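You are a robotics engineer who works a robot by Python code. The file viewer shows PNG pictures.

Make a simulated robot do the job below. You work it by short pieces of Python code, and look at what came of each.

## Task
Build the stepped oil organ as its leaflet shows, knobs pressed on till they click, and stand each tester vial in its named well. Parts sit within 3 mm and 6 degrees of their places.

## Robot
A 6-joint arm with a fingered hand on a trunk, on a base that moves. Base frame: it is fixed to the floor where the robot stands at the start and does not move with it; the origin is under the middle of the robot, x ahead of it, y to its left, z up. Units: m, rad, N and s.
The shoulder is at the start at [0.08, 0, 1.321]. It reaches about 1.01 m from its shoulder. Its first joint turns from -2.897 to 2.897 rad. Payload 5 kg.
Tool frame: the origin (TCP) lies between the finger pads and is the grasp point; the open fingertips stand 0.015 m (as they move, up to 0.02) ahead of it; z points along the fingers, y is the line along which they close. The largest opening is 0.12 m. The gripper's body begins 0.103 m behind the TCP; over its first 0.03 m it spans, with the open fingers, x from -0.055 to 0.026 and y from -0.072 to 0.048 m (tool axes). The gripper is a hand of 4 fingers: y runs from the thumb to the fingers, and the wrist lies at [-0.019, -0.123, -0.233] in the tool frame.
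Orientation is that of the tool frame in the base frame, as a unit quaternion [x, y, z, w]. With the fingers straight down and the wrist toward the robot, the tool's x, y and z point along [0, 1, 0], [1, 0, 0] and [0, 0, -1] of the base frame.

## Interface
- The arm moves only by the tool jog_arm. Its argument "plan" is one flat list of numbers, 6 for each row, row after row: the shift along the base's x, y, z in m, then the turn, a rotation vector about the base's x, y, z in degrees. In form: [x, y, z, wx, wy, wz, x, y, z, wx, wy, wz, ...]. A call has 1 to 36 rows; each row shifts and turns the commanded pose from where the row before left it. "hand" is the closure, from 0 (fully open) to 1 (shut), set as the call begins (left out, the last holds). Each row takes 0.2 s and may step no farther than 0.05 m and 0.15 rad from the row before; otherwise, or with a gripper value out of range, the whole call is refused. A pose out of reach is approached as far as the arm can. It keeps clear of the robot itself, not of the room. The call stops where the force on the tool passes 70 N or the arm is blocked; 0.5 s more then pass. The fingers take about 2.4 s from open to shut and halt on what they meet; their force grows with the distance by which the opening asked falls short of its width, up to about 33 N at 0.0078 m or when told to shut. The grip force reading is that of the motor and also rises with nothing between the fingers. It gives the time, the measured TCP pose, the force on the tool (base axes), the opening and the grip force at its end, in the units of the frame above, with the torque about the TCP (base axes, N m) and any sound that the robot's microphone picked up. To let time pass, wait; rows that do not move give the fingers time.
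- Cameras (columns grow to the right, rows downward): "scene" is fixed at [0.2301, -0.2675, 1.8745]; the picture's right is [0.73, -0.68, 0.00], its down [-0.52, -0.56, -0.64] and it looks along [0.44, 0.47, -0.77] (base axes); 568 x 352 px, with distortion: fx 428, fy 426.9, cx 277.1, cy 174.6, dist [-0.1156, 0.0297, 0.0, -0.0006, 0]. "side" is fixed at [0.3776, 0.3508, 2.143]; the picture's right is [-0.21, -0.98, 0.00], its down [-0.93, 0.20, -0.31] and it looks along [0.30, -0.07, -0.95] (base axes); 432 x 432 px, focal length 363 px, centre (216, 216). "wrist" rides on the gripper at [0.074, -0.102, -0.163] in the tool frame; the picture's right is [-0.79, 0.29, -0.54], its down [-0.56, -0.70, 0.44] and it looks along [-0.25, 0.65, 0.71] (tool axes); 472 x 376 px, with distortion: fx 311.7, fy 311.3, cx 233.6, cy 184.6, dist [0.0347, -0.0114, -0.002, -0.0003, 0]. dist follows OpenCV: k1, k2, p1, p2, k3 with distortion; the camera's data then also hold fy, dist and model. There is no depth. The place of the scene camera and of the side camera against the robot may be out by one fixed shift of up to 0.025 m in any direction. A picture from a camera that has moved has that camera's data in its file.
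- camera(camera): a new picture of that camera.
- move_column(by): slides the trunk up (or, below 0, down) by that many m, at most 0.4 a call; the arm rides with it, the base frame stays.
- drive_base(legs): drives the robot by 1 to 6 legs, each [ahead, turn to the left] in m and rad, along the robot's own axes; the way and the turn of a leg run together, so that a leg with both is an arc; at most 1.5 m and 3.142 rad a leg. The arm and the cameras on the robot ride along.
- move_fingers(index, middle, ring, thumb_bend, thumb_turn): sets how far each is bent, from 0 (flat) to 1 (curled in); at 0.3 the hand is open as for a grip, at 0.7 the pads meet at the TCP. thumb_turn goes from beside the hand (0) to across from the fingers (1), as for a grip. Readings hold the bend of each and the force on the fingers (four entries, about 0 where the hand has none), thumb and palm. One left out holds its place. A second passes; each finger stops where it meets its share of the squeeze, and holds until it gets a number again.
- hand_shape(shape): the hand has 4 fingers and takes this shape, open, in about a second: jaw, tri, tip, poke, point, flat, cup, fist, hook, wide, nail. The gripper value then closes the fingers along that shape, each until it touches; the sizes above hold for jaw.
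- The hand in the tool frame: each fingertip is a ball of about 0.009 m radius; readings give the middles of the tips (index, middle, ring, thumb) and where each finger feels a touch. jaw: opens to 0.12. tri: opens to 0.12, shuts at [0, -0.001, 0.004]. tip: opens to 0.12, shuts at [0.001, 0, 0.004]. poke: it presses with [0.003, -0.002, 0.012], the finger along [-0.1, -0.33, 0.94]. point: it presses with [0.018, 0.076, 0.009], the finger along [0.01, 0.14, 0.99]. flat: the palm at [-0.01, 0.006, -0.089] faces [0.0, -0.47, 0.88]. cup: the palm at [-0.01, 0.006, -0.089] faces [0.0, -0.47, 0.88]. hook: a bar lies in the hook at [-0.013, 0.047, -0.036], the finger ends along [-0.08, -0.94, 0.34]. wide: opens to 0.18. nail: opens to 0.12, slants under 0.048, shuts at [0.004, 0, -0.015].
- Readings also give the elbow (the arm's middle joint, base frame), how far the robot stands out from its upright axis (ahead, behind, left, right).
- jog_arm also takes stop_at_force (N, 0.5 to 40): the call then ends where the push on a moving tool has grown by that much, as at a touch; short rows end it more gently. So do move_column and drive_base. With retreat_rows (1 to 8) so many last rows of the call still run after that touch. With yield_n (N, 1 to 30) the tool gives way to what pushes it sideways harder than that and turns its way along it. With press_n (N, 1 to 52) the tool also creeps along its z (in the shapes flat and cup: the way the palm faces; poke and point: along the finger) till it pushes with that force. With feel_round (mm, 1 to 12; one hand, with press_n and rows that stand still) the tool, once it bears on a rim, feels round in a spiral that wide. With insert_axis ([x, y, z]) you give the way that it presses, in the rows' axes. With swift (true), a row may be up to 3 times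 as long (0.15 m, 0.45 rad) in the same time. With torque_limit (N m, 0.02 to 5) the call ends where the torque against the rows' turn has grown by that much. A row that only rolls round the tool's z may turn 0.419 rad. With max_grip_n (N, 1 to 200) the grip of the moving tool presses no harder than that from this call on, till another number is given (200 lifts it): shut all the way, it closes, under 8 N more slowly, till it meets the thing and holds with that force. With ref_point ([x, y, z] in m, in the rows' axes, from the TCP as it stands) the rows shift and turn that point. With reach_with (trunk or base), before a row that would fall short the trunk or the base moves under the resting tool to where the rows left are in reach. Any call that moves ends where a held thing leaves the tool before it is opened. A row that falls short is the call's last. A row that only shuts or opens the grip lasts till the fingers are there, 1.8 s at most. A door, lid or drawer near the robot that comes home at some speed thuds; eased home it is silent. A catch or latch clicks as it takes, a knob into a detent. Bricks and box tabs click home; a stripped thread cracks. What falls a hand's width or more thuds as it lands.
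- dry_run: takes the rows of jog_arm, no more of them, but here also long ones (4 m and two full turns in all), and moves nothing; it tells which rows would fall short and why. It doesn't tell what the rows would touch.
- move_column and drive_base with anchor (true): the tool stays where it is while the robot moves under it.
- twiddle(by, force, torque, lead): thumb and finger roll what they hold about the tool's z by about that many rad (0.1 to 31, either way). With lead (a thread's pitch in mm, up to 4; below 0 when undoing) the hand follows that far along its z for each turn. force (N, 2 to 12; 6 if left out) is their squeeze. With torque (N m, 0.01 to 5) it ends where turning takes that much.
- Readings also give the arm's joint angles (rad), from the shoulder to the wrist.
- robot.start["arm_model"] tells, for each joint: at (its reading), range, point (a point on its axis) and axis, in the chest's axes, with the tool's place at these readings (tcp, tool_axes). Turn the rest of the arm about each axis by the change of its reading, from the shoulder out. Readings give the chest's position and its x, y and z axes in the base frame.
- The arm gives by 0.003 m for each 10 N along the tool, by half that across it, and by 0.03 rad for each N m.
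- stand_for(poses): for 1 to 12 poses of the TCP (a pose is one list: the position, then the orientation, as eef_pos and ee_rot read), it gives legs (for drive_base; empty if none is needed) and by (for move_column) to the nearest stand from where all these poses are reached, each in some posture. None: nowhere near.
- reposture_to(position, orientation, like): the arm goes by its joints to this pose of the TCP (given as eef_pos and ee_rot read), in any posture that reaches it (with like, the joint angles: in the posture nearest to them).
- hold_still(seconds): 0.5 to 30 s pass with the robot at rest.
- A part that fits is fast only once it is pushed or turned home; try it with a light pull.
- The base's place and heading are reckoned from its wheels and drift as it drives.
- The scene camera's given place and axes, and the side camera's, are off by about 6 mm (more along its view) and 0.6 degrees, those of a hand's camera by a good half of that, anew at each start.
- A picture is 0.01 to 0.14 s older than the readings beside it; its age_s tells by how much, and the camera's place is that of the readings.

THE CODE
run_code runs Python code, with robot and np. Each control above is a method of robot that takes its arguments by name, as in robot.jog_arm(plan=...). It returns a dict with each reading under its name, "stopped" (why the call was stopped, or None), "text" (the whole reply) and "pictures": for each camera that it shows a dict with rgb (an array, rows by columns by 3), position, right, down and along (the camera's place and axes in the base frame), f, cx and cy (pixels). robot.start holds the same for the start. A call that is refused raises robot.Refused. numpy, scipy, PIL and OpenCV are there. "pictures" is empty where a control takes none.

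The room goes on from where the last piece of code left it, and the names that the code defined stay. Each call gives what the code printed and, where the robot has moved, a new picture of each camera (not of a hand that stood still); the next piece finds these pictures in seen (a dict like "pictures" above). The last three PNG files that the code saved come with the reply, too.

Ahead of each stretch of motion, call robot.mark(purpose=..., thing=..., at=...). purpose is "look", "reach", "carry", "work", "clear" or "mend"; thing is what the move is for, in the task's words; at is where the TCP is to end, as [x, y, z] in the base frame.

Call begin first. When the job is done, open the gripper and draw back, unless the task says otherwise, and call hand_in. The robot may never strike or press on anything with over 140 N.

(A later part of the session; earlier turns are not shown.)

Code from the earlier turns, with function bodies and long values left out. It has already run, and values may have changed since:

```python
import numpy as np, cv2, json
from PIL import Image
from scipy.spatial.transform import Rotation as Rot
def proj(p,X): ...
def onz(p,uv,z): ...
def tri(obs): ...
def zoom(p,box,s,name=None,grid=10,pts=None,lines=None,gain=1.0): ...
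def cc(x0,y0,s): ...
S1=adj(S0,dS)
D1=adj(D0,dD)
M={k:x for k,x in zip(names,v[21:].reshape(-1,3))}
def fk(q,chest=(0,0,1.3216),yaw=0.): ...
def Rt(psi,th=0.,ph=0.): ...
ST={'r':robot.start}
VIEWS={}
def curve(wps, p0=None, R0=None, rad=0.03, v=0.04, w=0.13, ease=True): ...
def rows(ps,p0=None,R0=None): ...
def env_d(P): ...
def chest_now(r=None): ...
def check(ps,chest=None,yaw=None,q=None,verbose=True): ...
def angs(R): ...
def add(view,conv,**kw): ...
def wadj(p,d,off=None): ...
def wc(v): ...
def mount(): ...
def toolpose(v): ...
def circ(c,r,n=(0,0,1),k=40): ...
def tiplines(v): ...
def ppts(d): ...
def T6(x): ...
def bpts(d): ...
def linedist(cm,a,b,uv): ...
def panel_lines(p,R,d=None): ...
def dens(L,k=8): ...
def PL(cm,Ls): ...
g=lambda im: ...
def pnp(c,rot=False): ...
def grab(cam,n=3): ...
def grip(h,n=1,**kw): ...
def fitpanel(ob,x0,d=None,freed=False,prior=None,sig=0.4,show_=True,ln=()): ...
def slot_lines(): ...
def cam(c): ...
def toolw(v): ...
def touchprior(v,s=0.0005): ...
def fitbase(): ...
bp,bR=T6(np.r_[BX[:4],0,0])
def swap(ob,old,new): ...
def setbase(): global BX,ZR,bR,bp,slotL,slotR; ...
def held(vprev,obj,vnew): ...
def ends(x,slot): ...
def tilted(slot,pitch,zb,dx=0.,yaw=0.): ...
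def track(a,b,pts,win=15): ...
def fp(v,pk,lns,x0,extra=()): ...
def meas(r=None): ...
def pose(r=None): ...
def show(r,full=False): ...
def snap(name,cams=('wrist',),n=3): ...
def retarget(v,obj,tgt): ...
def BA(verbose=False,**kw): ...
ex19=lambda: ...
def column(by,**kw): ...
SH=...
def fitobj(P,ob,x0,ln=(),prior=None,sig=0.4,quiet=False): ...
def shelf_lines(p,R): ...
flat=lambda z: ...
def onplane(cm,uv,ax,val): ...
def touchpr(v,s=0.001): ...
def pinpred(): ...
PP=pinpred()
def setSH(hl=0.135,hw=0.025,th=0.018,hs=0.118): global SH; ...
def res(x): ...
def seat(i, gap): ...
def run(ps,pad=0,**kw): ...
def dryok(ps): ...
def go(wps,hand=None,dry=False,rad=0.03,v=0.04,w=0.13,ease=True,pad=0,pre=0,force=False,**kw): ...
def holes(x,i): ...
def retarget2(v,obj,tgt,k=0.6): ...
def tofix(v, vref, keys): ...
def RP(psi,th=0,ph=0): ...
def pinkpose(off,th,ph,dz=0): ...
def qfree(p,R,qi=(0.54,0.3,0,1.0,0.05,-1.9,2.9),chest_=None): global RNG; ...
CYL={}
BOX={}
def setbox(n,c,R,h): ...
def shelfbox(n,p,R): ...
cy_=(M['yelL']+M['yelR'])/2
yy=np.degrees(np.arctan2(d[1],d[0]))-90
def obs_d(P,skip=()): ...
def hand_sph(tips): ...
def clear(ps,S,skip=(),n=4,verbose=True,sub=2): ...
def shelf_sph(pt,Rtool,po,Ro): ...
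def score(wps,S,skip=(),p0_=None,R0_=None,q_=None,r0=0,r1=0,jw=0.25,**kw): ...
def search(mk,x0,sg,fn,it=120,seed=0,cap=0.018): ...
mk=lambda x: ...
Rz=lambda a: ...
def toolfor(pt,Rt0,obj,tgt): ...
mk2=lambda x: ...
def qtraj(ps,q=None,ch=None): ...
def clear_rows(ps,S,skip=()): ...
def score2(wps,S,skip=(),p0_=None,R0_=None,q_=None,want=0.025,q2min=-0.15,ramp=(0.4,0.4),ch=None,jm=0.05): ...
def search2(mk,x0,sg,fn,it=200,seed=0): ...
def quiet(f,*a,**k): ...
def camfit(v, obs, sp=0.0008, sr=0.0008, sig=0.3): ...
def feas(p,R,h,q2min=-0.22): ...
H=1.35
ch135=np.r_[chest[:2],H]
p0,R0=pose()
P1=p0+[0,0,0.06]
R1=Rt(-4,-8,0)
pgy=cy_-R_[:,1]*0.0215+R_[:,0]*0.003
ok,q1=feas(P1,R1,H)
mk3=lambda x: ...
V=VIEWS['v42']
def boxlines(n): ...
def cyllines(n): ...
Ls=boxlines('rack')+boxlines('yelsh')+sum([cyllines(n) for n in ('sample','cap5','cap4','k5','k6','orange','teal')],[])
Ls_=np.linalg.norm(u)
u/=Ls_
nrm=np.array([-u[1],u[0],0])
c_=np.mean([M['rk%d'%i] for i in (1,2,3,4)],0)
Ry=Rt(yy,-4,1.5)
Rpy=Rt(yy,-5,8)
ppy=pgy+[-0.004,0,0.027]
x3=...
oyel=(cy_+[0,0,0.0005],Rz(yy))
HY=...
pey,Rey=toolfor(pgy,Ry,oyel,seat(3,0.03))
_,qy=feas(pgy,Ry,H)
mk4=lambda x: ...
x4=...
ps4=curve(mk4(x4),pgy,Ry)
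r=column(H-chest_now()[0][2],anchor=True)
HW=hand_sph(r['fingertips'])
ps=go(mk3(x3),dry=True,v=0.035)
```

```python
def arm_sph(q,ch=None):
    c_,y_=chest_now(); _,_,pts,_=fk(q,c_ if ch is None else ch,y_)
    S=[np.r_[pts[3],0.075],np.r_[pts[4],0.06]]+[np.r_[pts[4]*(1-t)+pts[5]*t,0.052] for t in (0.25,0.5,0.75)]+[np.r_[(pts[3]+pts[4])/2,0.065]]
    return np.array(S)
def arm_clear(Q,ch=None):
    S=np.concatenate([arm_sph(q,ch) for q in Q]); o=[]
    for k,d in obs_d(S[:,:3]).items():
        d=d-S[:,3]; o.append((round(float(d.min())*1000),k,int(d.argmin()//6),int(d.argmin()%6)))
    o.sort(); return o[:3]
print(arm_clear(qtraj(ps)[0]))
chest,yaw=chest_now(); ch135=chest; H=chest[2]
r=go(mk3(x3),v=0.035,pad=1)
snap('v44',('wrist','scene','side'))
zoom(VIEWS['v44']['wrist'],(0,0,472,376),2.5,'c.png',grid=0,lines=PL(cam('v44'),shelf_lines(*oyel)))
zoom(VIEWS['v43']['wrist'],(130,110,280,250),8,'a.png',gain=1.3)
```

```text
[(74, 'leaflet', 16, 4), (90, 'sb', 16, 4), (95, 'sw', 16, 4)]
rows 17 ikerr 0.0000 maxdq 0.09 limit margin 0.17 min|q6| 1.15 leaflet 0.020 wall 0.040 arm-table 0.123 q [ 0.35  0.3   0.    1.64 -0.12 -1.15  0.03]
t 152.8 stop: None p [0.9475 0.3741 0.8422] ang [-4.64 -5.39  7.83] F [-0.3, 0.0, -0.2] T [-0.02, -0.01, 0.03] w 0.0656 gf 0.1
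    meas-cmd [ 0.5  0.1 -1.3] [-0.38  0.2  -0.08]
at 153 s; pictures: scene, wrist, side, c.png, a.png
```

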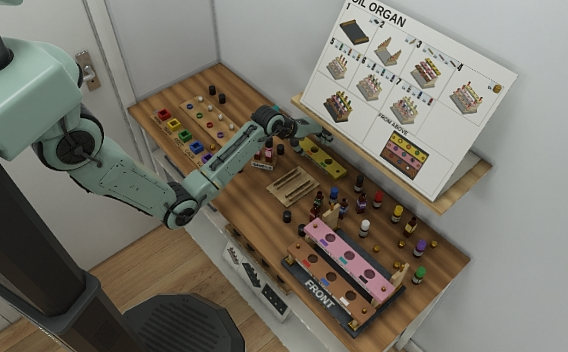

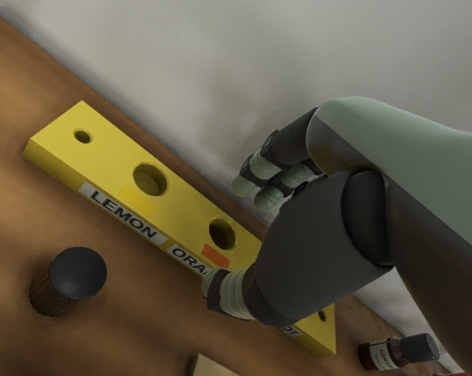

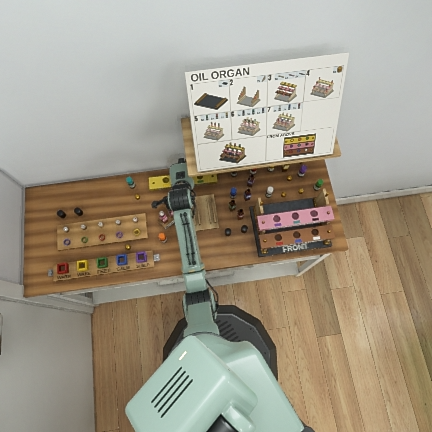

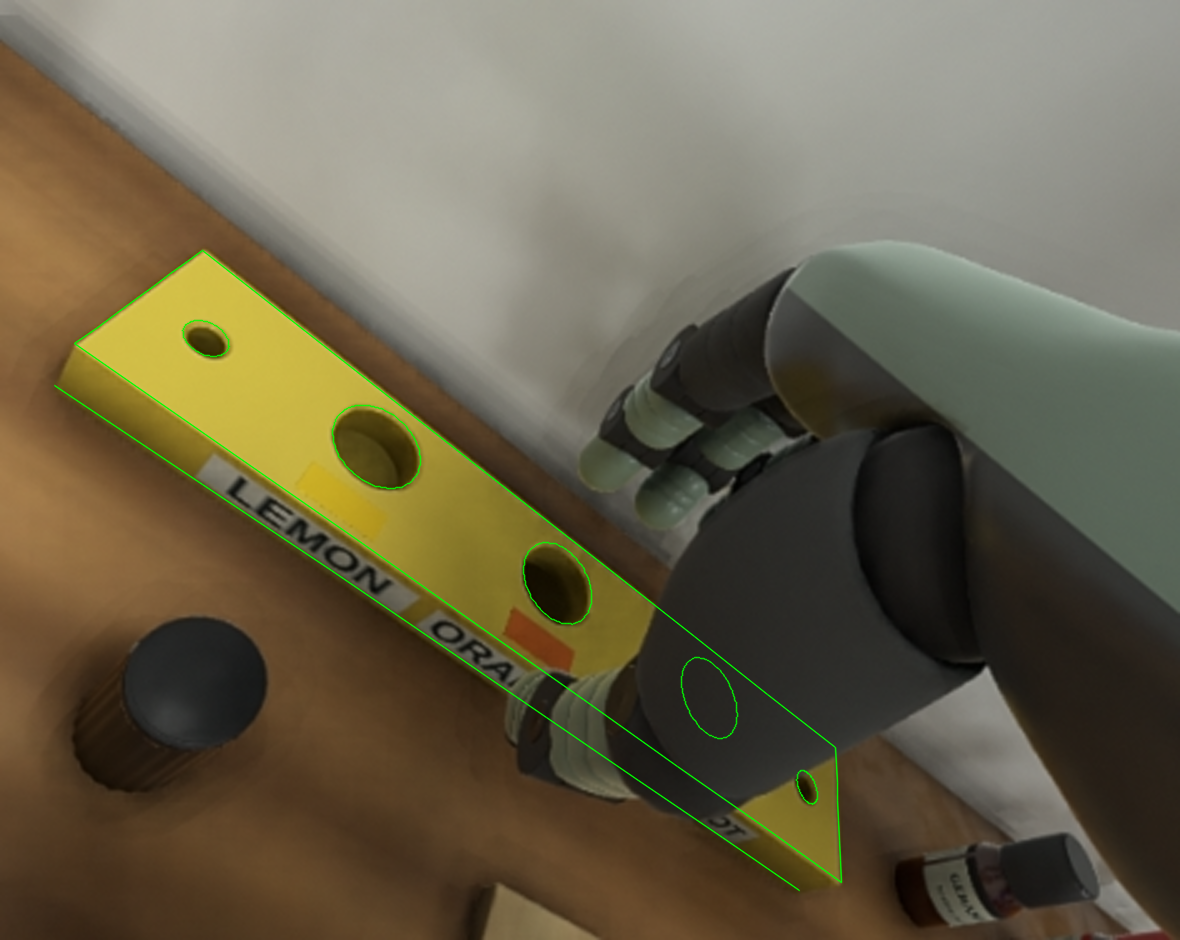

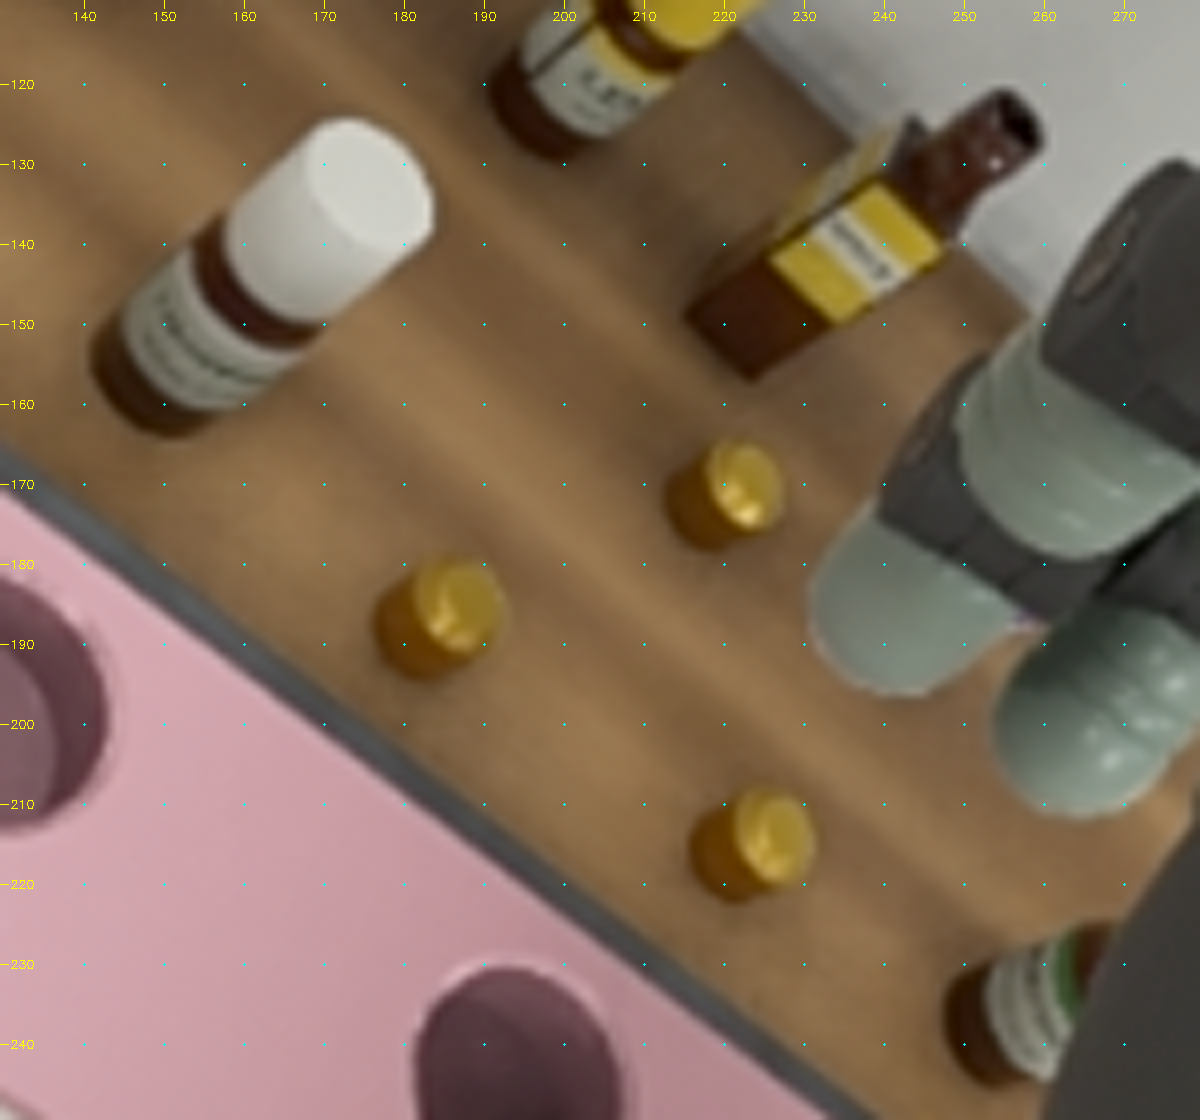

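```python
pgy=pgy+[0,0,0.0003]
wps=[(pgy+[-0.0008,0,0.014],Rt(yy,-4.5,4),0.006),(pgy,Ry)]
r=go(wps,v=0.007,w=0.05,stop_at_force=4)
print(r['finger forces'])
assert abs(meas()[0][2]-0.8166)<0.003 and not r['stopped']
r=show(robot.move_fingers(index=0.56,middle=0.56,thumb_bend=0.8)); print(r['bend'],r['fingertips'],r['finger forces'])
snap('v45',('wrist',))
zoom(VIEWS['v45']['wrist'],(0,0,472,376),2.5,'c.png',grid=0,lines=PL(cam('v45'),shelf_lines(*oyel)))
```

```text
rows 6 ikerr 0.0000 maxdq 0.03 limit margin 0.81 min|q6| 1.16 leaflet 0.015 wall 0.026 arm-table 0.124 q [ 0.36  0.36  0.    1.51 -0.09 -1.2   0.03]
t 154.7 stop: None p [0.9512 0.3732 0.8171] ang [-4.39 -4.07  1.33] F [-1.1, 0.2, 0.6] T [0.01, 0.01, -0.01] w 0.0648 gf 0.4
    touch : [None, None, None, [0.0047, -0.0246, 0.0154]]
    meas-cmd [ 0.2 -0.8  0.3] [-0.06  0.17  0.18]
[0.0, 0.0, 0.0, 0.1, 1.0, 0.0]
t 155.9 stop: None p [0.951  0.3733 0.8169] ang [-4.58 -4.09  1.37] F [1.1, -0.4, 2.0] T [-0.02, 0.05, -0.03] w 0.0497 gf 11.4
    mean force : [0.09, 0.19, 2.56]
    touch : [[0.0084, 0.0316, 0.0059], [-0.0151, 0.0332, 0.0062], None, [-0.0051, -0.02, 0.0071]]
[0.5, 0.49, 0.37, 0.64, 1.0] [[0.008, 0.036, 0.006], [-0.0138, 0.0385, 0.0058], [-0.0361, 0.0588, 0.0002], [-0.0063, -0.0262, 0.0054]] [5.1, 5.6, 0.0, 0.0, 11.7, 0.1]
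at 156 s; pictures: scene, wrist, side, c.png
```

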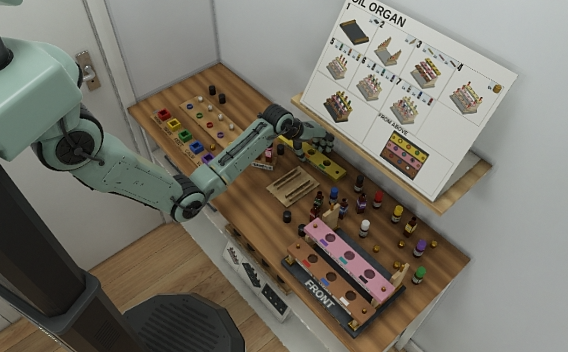

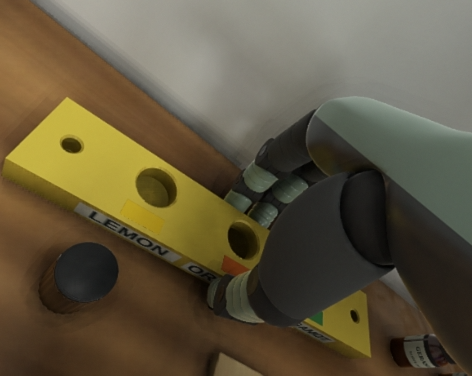

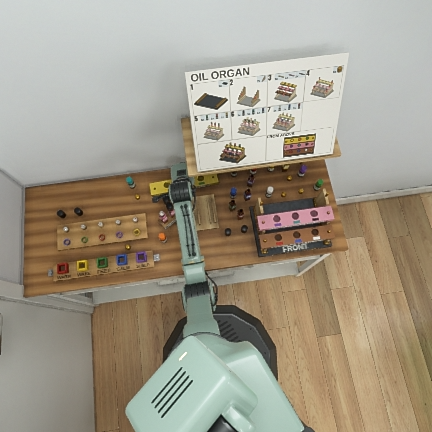

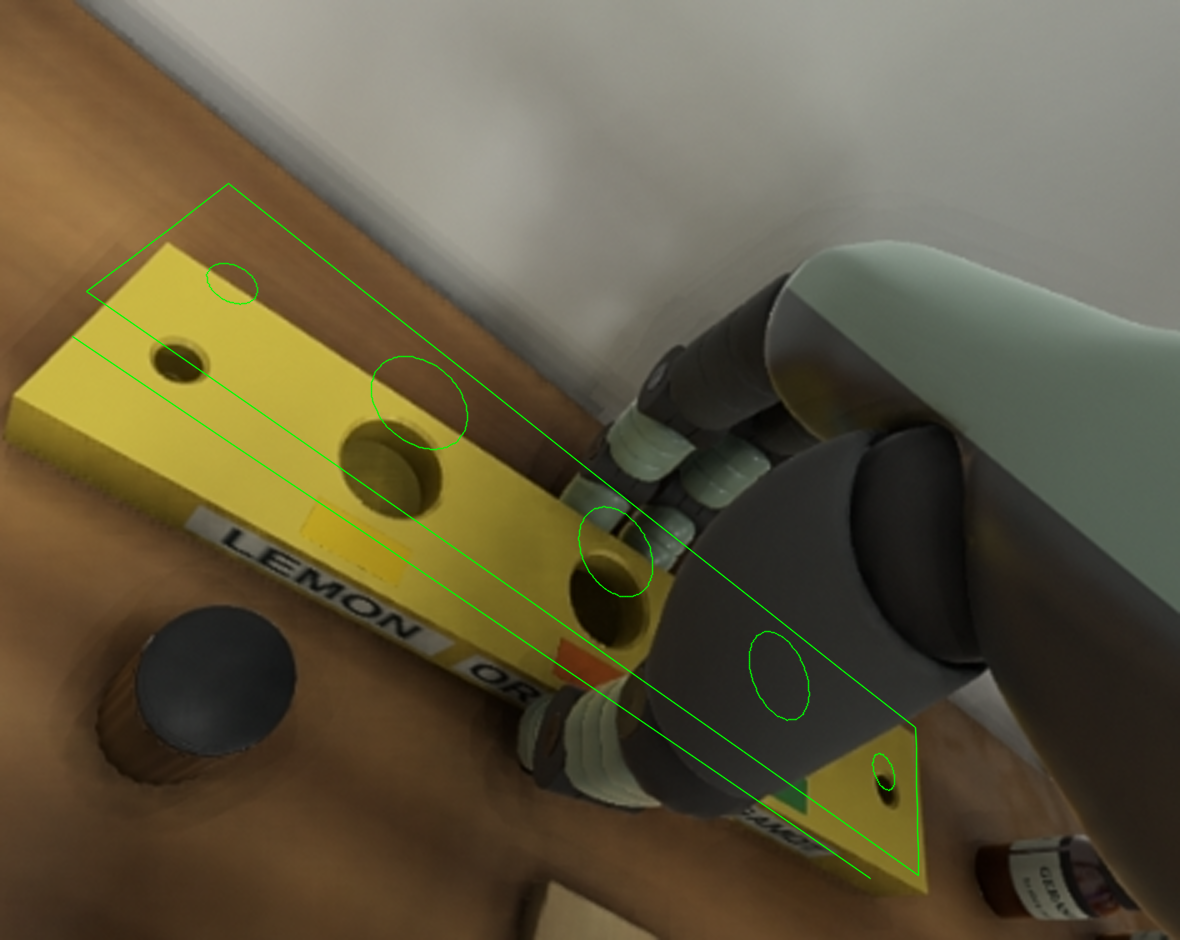

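```python
c=cc(0,0,2.5)
PK45={'BL':c(168,242),'FL':c(14,396),'hL':c(180,361),'w1':c(392,467),'hR':c(887,789),'FR':c(927,891)}
c45=cam('v45')
x45=fitobj(SH,[(c45,k,uv) for k,uv in PK45.items()],np.r_[oyel[0],np.radians(yy),0,0],prior=flat(0.8172))
o45=T6(x45); pw,Rw=toolw('v45'); print('in hand',(x45[:3]-pw)@Rw, [np.round((pw+Rw@np.array(t)),4) for t in ST['r']['touch'] if t is not None])
X=onz(c45,c(216,680),0.8295); print('cap5',X,M['cap5'])
HY=np.r_[hand_sph(ST['r']['fingertips']),shelf_sph(pw,Rw,*o45)]
pey,Rey=retarget('v45',o45,seat(3,0.03)); print(pey,angs(Rey))
pc_,Rc_=pose(); a0=angs(Rc_)
mk4=lambda x:[(pc_+[x[12],x[15],x[13]],Rt(a0[0],-4,x[14]),0.02),(x[0:3],Rt(*x[3:6]),0.06),(x[6:9],Rt(*x[9:12]),0.08),(pey,Rey)]
x4=search2(mk4,[0.897,0.315,0.924,-8,0,21,0.731,0.30,1.01,-12,2,20,-0.004,0.032,10,0],[.012,.015,.008,4,1.5,2]*2+[0.002,0.002,1,0.003],lambda w:score2(w,HY,('yelsh',),want=0.028),it=450)
ps4=go(mk4(x4),dry=True,v=0.03); print(np.round(clear_rows(ps4,HY,('yelsh',))*1000)); clear(ps4[3:],HY,('yelsh',),n=6); Q=qtraj(ps4)[0]; print(np.round(Q.T[[1,3,5]],2),arm_clear(Q))
```

```text
p [0.9573 0.3668 0.8166] ypr [ 0.55 -0.01  0.02] sd mm [0.2 0.2 0.3] [0.09 0.06 0.06] res [-1.3  1.3  0.3 -0.5 -0.4  0.1  1.1 -0.3  0.2 -0.1  0.   0.2 -0.5 -0.1  0.1]
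in hand [-0.0059  0.0068  0.001 ] [array([0.9832, 0.3787, 0.8112]), array([0.983 , 0.3552, 0.8126]), array([0.9307, 0.3693, 0.8098])]
cap5 [0.8971 0.4478 0.8295] [0.8975 0.4489 0.8295]
[0.7516 0.0065 1.0139] [-8.1  -4.02  1.49]
[0.924, 0.317, 0.926, -14.791, 1.26, 35.021, 0.747, 0.288, 1.002, -36.786, 1.702, 29.936, -0.006, 0.036, 11.313, 0.012] (np.float64(19.72099453378413), np.float64(3.77), np.float64(0.797))
rows 23 ikerr 0.0000 maxdq 0.14 limit margin 0.10 min|q6| 0.82 leaflet 0.006 wall 0.032 arm-table 0.122 q [ 1.2   0.52  0.    1.89  0.39 -1.82 -0.53]
dry ok True
[ 5. 13. 19. 30. 28. 31. 38. 28. 25. 30. 31. 33. 40. 40. 36. 30. 30. 29. 27. 27. 22. 16. 13.]
  clear mm (thing,row,sphere): [(13.2, 'leaflet', np.float64(19.0), 27), (25.1, 'sb', np.float64(5.0), 45), (26.7, 'pinL3', np.float64(15.0), 40), (27.1, 'blue', np.float64(1.5), 32), (30.6, 'pinR3', np.float64(18.0), 46), (35.9, 'black', np.float64(0.0), 46)]
[[ 0.33  0.28  0.21  0.15  0.1   0.05  0.   -0.04 -0.07 -0.11 -0.13 -0.13 -0.13 -0.1  -0.05  0.03  0.11  0.19  0.27  0.35  0.43  0.49  0.52]
 [ 1.56  1.65  1.75  1.83  1.89  1.96  2.03  2.12  2.2   2.28  2.35  2.41  2.45  2.47  2.46  2.43  2.37  2.3   2.22  2.12  2.02  1.94  1.89]
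 [-1.18 -1.13 -1.05 -0.95 -0.86 -0.82 -0.83 -0.9  -0.98 -1.07 -1.14 -1.21 -1.26 -1.32 -1.38 -1.46 -1.54 -1.62 -1.68 -1.74 -1.78 -1.81 -1.82]] [(65, 'leaflet', 0, 4), (77, 'sb', 0, 4), (85, 'sw', 0, 4)]
at 156 s; pictures: scene, wrist, side
```

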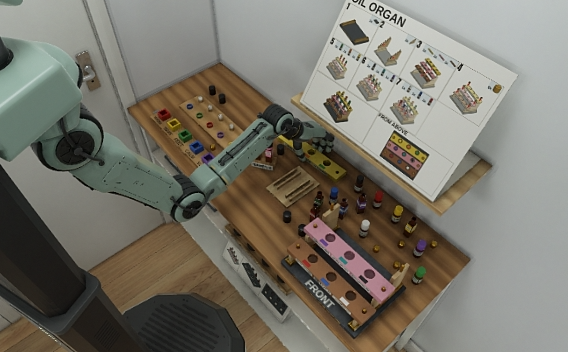

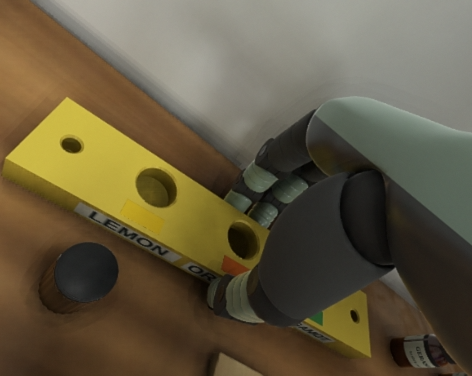

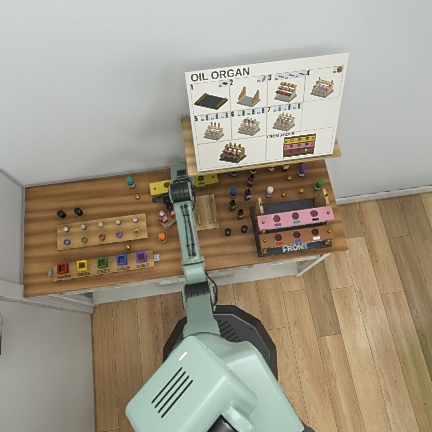

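```python
tg=seat(3,0.022); tg=(tg[0]+bR@np.array([-0.004,0,0]),tg[1]@Rot.from_euler('y',-4,degrees=True).as_matrix())
pey,Rey=retarget('v45',o45,tg); print(pey,angs(Rey))
x4=search2(mk4,[0.92,0.317,0.926,-12,1,30,0.745,0.288,1.004,-26,1.7,26,-0.006,0.036,11.3,0.008],[.008,.01,.006,3,1.5,1.5]*2+[0.002,0.002,1,0.003],lambda w:score2(w,HY,('yelsh',),want=0.026,ramp=(0.4,0.2)),it=200)
ps4=go(mk4(x4),dry=True,v=0.03,w=0.11); d=clear_rows(ps4,HY,('yelsh',)); print(np.round(d*1000))
assert d[3:].min()>0.019
robot.mark(purpose='carry',thing='yellow shelf',at=[float(v) for v in pey+[0.004,0,-0.05]])
r=run(ps4[:3]); print(r['finger forces'])
snap('v46',n=1)
keys=['hL','hR','w1']
tr=track(VIEWS['v45']['wrist']['rgb'],VIEWS['v46']['wrist']['rgb'],[PK45[k] for k in keys]); dv=tr-np.array([PK45[k] for k in keys]); print(np.round(dv,1))
if r['gripper_force']>8 and np.abs(dv).max()<8:
    r=run(ps4[3:],pad=1); print(r['finger forces'],r['fingertips'])
    snap('v47',('wrist','scene','side'))
    o47=held('v45',o45,'v47')
    zoom(VIEWS['v47']['wrist'],(0,0,472,376),2.5,'c.png',grid=0,lines=PL(cam('v47'),shelf_lines(*o47)),pts=proj(cam('v47'),[M[k] for k in ('L1','L2','L3','R1','R2','R3','white','red','sqR','blue')]))
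```

```text
[0.7476 0.0067 1.0055] [-8.37 -3.65  5.49]
[0.908, 0.317, 0.93, -16.372, 0.468, 32.01, 0.747, 0.298, 1.004, -31.787, 6.087, 25.486, -0.006, 0.036, 12.299, 0.006] (np.float64(18.461148025039765), np.float64(3.28), np.float64(0.759))
rows 23 ikerr 0.0000 maxdq 0.12 limit margin 0.08 min|q6| 0.92 leaflet 0.018 wall 0.031 arm-table 0.122 q [ 1.23  0.46  0.    1.93  0.45 -1.75 -0.55]
dry ok True
[ 5. 11. 17. 25. 23. 28. 35. 25. 24. 35. 33. 29. 30. 30. 26. 25. 25. 26. 24. 24. 24. 23. 25.]
t 157.0 stop: None p [0.9418 0.3724 0.8575] ang [-5.73 -4.05 13.85] F [-0.1, 0.4, -2.2] T [-0.02, 0.02, 0.01] w 0.0497 gf 10.3
    touch : [[0.0085, 0.0301, 0.0048], [-0.0145, 0.033, 0.0056], None, [-0.0067, -0.0191, 0.005]]
    meas-cmd [ 0.3 -0.8 -2.1] [-0.29  0.27  0.1 ]
[4.2, 6.2, 0.1, 0.0, 10.7, 0.0]
[[-0.5  0.8]
 [-6.7 -3.9]
 [-1.6 -0.3]]
t 161.7 stop: None p [0.7467 0.0058 1.005 ] ang [-8.25 -3.83  5.37] F [0.2, 0.7, -1.6] T [0.03, -0.02, -0.02] w 0.0498 gf 10.1
    touch : [[0.009, 0.0308, 0.0057], [-0.0146, 0.0302, 0.0073], None, [-0.0015, -0.0184, 0.0063]]
    meas-cmd [-0.8 -0.9 -0.5] [-0.16  0.14  0.11]
[4.5, 5.8, 0.1, 0.0, 10.5, 0.0] [[0.0091, 0.0376, 0.0062], [-0.014, 0.0379, 0.007], [-0.0361, 0.0588, 0.0002], [-0.0022, -0.0259, 0.006]]
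at 162 s; pictures: scene, wrist, side, c.png
```

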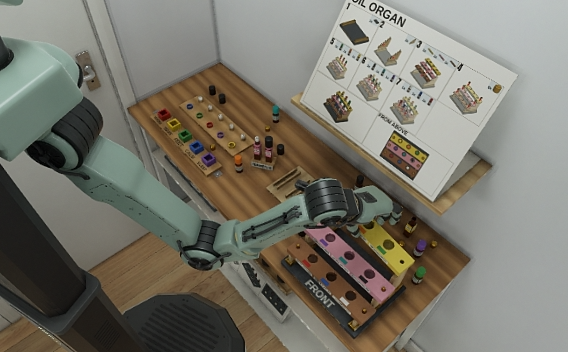

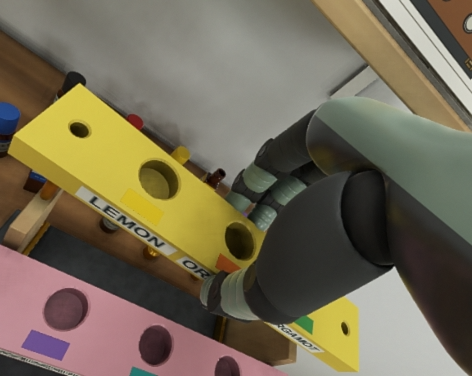

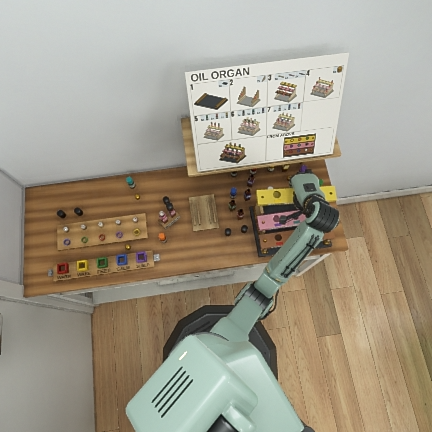

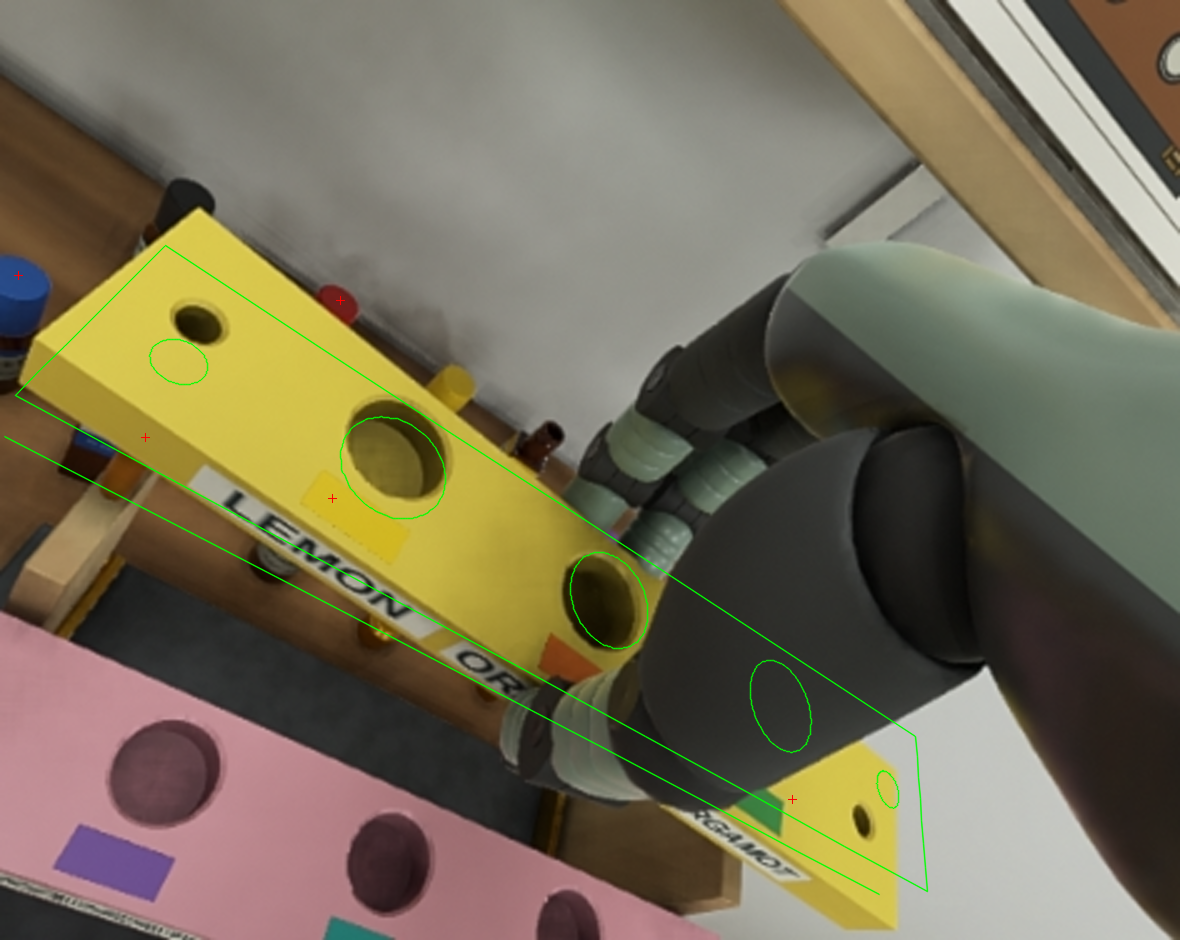

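```python
V=VIEWS['v47']; w=V['wrist']
zoom(w,(0,60,240,250),5,'a.png',gain=1.2)
b=zoom(w,(270,280,380,376),8,None,gain=1.2)
d=zoom(V['side'],(245,175,345,235),9,None)
im=np.zeros((b.shape[0]+d.shape[0],900,3),np.uint8); im[:b.shape[0],:b.shape[1]]=b; im[b.shape[0]:,:d.shape[1]]=d; Image.fromarray(im).save('b.png'); print(b.shape)
zoom(V['scene'],(285,200,435,335),8,'c.png')
```

```text
(768, 880, 3)
at 162 s; pictures: a.png, b.png, c.png
```

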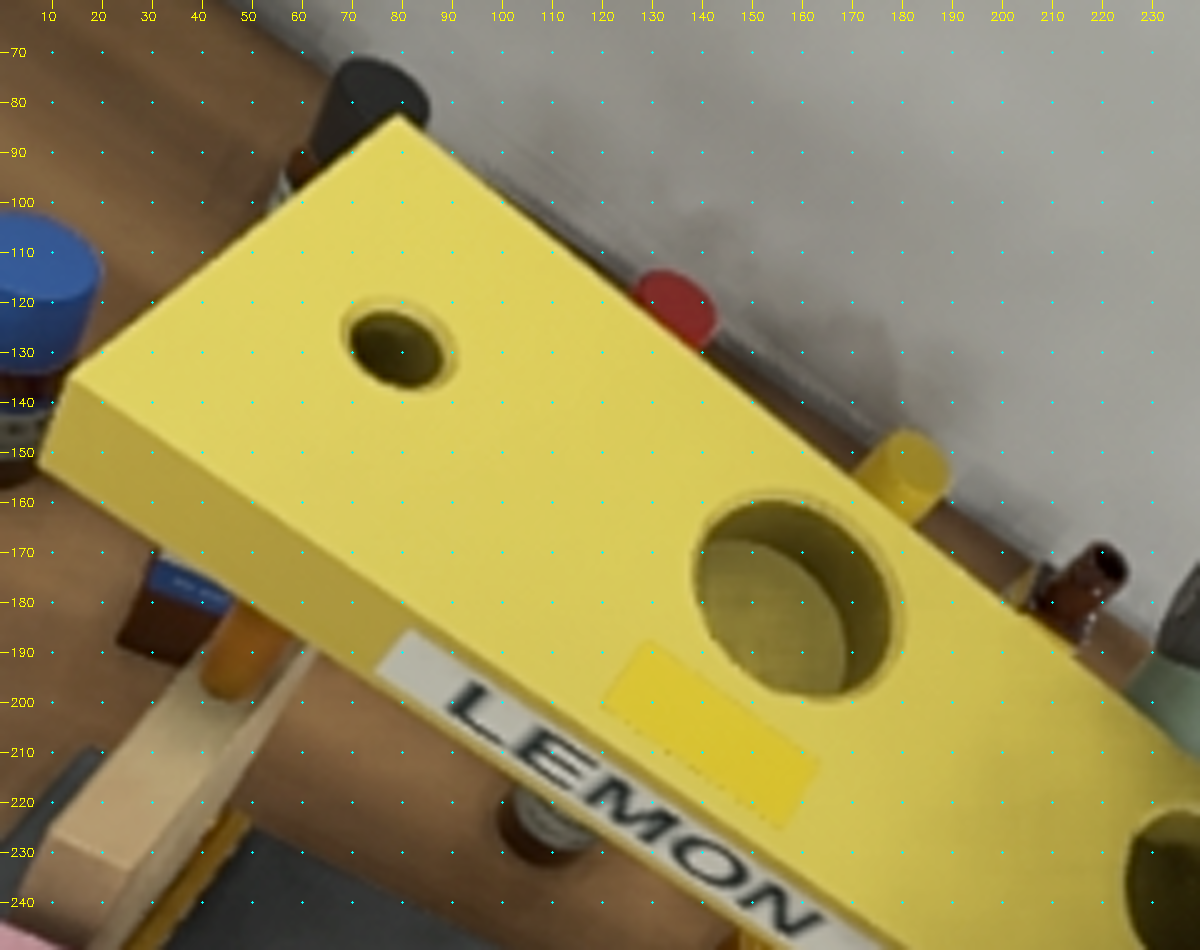

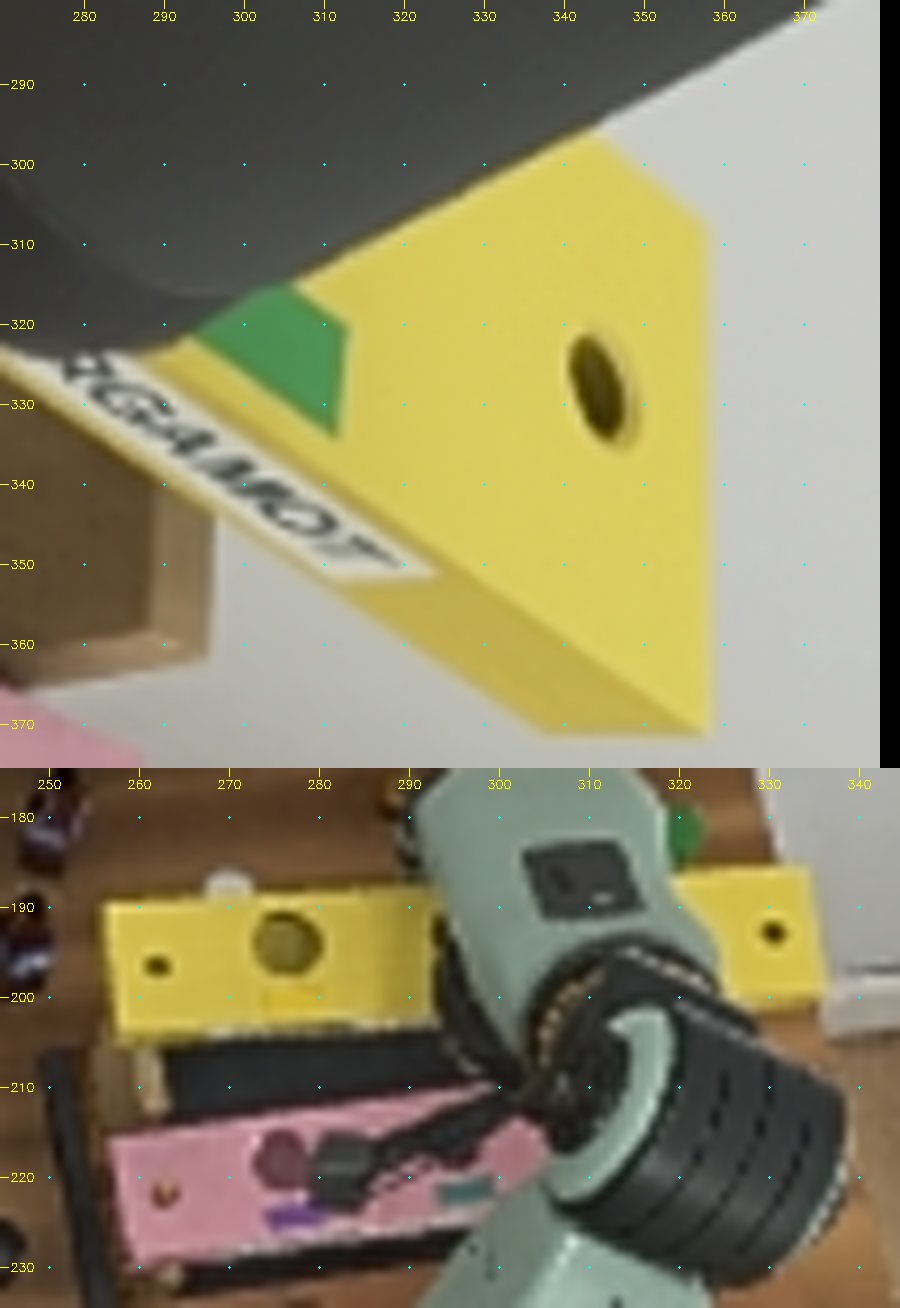

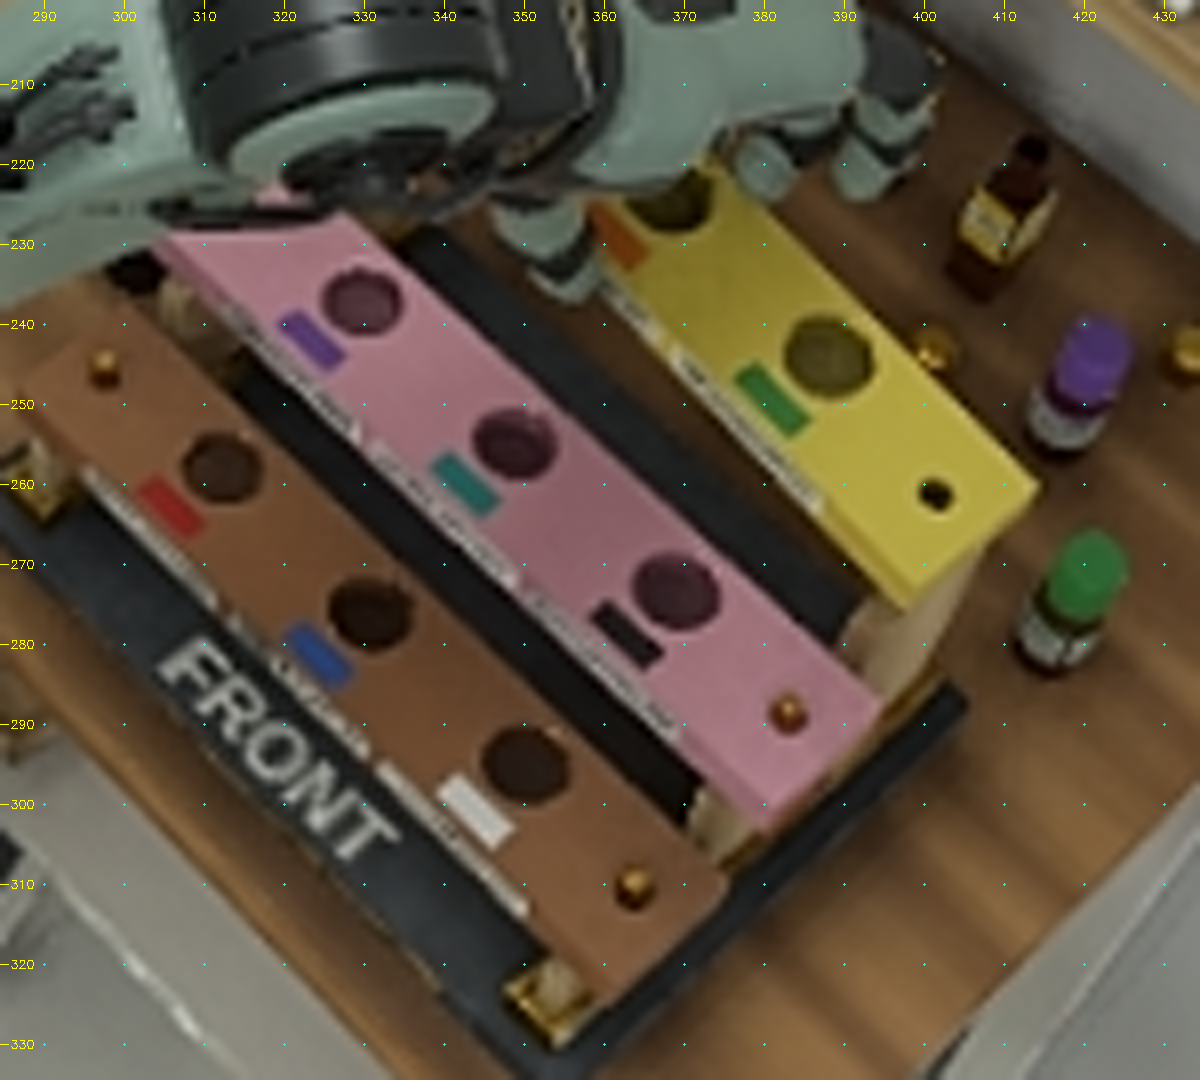

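```python
ca=cc(0,60,5); cb=cc(270,280,8); cD=cc(245,175,9); cS=cc(285,200,8)
camfit('v47',[('blue',ca(36,257)),('red',ca(678,303)),('yellow',ca(918,460)),('sqY',ca(1108,562)),('black',ca(385,86))])
PK47={'BL':ca(399,113),'FL':ca(71,373),'FL0':ca(36,465),'hL':ca(398,344),'w1':ca(798,597),'BR':cb(711,226),'FR':cb(713,737),'FR0':cb(545,735),'hR':cb(602,390)}
obW=[(cam('v47'),k,uv) for k,uv in PK47.items()]
obF=[(D1,'hL',cD(157,197)),(D1,'hR',cD(773,164)),(D1,'w1',cD(288,175)),(S1,'hR',cS(935,493)),(S1,'w3',cS(829,356))]
x0_=np.r_[o47[0],Rot.from_matrix(o47[1]).as_euler('ZYX')]
xa=fitobj(SH,obW,x0_); holes(xa,3)
x47=fitobj(SH,obW+obF+obF,x0_); holes(x47,3)
print(M['L3']-PP['L3'],M['R3']-PP['R3']); PP['L3']=M['L3'].copy(); PP['R3']=M['R3'].copy()
o47=T6(x47)
pn,Rn=retarget('v47',o47,seat(3,0.004)); print(pn,angs(Rn))
```

```text
v47 off [-0.1 -0.1  0.9 -0.1 -0.  -0.2] res [-0.1 -0.7  0.  -0.2  0.2  0.6  0.3 -0.3 -0.2  1.1]
p [0.7514 0.0008 1.0048] ypr [-7.24 -4.84  3.29] sd mm [0.3 0.2 0.5] [0.17 0.62 0.24] res [-1.1  0.5 -0.5  0.2  0.3 -1.4  0.1 -0.   1.2 -0.2 -0.4  0.8 -0.8 -0.1  0.6 -0.3  0.5  0.2]
L hole bottom - pin tip (mm) [ 3.3  2.6 28.6]
R hole bottom - pin tip (mm) [-12.7   3.   14.5]
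p [0.7519 0.0009 1.0044] ypr [-7.38 -4.85  3.01] sd mm [0.4 0.2 0.5] [0.18 0.68 0.24] res [-1.1  0.9 -0.2  0.1  0.8 -1.5 -0.  -0.   0.8 -0.5 -0.2  0.7 -0.7 -0.3  0.7 -0.5  0.6 -0.1  0.2  0.4  0.4  0.2  0.1  0.3 -0.4  0.3 -0.6  0.2  0.2  0.4  0.4
  0.2  0.1  0.3 -0.4  0.3 -0.6  0.2]
L hole bottom - pin tip (mm) [ 4.1  2.7 27.6]
R hole bottom - pin tip (mm) [-12.6   3.1  14.7]
[ 0.0003 -0.0004 -0.0004] [-0.0001 -0.0006 -0.0003]
[0.753  0.004  0.9887] [-3.73 -6.74  0.66]
at 162 s; pictures: none, as the robot has not moved
```

```python
r=go([(pn+[0,0,0.008],Rn,0.006),(pn,Rn)],v=0.008,w=0.035,pad=1,stop_at_force=5)
snap('v48',('wrist','scene','side'))
o48=held('v47',o47,'v48'); x48=np.r_[o48[0],Rot.from_matrix(o48[1]).as_euler('ZYX')]; holes(x48,3)
V=VIEWS['v48']; w=V['wrist']
ks=('hL','w1','hR','FR')
tr=track(VIEWS['v47']['wrist']['rgb'],w['rgb'],[PK47[k] for k in ks],win=21); print(tr-np.array([PK47[k] for k in ks]))
zoom(w,(0,40,240,250),5,'a.png',gain=1.2,pts=proj(cam('v48'),[M[k] for k in ('L3','white','red','sqR','blue','sqG','sqB','sqP','yellow','sqY','black')]))
b=zoom(w,(270,280,380,376),8,None,gain=1.2,pts=[PK47[k] for k in ('BR','FR','FR0','hR')])
d=zoom(V['side'],(245,175,345,235),9,None,pts=proj(D1,[o48[0]+o48[1]@np.array(SH[k]) for k in ('hL','hR','w1')]))
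im=np.zeros((b.shape[0]+d.shape[0],900,3),np.uint8); im[:b.shape[0],:b.shape[1]]=b; im[b.shape[0]:,:d.shape[1]]=d; Image.fromarray(im).save('b.png')
zoom(V['scene'],(335,210,435,310),9,'c.png',pts=proj(S1,[o48[0]+o48[1]@np.array(SH[k]) for k in ('w2','hR','w3')]))
```

```text
rows 7 ikerr 0.0000 maxdq 0.02 limit margin 0.22 min|q6| 1.75 leaflet 0.013 wall 0.204 arm-table 0.185 q [ 1.19  0.49  0.    1.86  0.39 -1.77 -0.64]
t 163.4 stop: None p [0.7539 0.0025 0.9893] ang [-3.48 -6.76  0.73] F [0.1, -0.3, -0.6] T [0.01, 0.03, 0.04] w 0.0498 gf 10.8
    touch : [[0.0085, 0.0311, 0.0062], [-0.0139, 0.031, 0.0078], None, [-0.0007, -0.0188, 0.0069]]
    meas-cmd [ 0.9 -1.4  0.7] [-0.02 -0.07  0.25]
L hole bottom - pin tip (mm) [ 1.6 -0.2  5.8]
R hole bottom - pin tip (mm) [ 2.1 -0.6  4.6]
[[  0.0692  -0.2754]
 [  0.1666  -0.0932]
 [ -0.0614   0.159 ]
 [-32.513  -22.6376]]
at 163 s; pictures: scene, wrist, side, a.png, b.png, c.png
```

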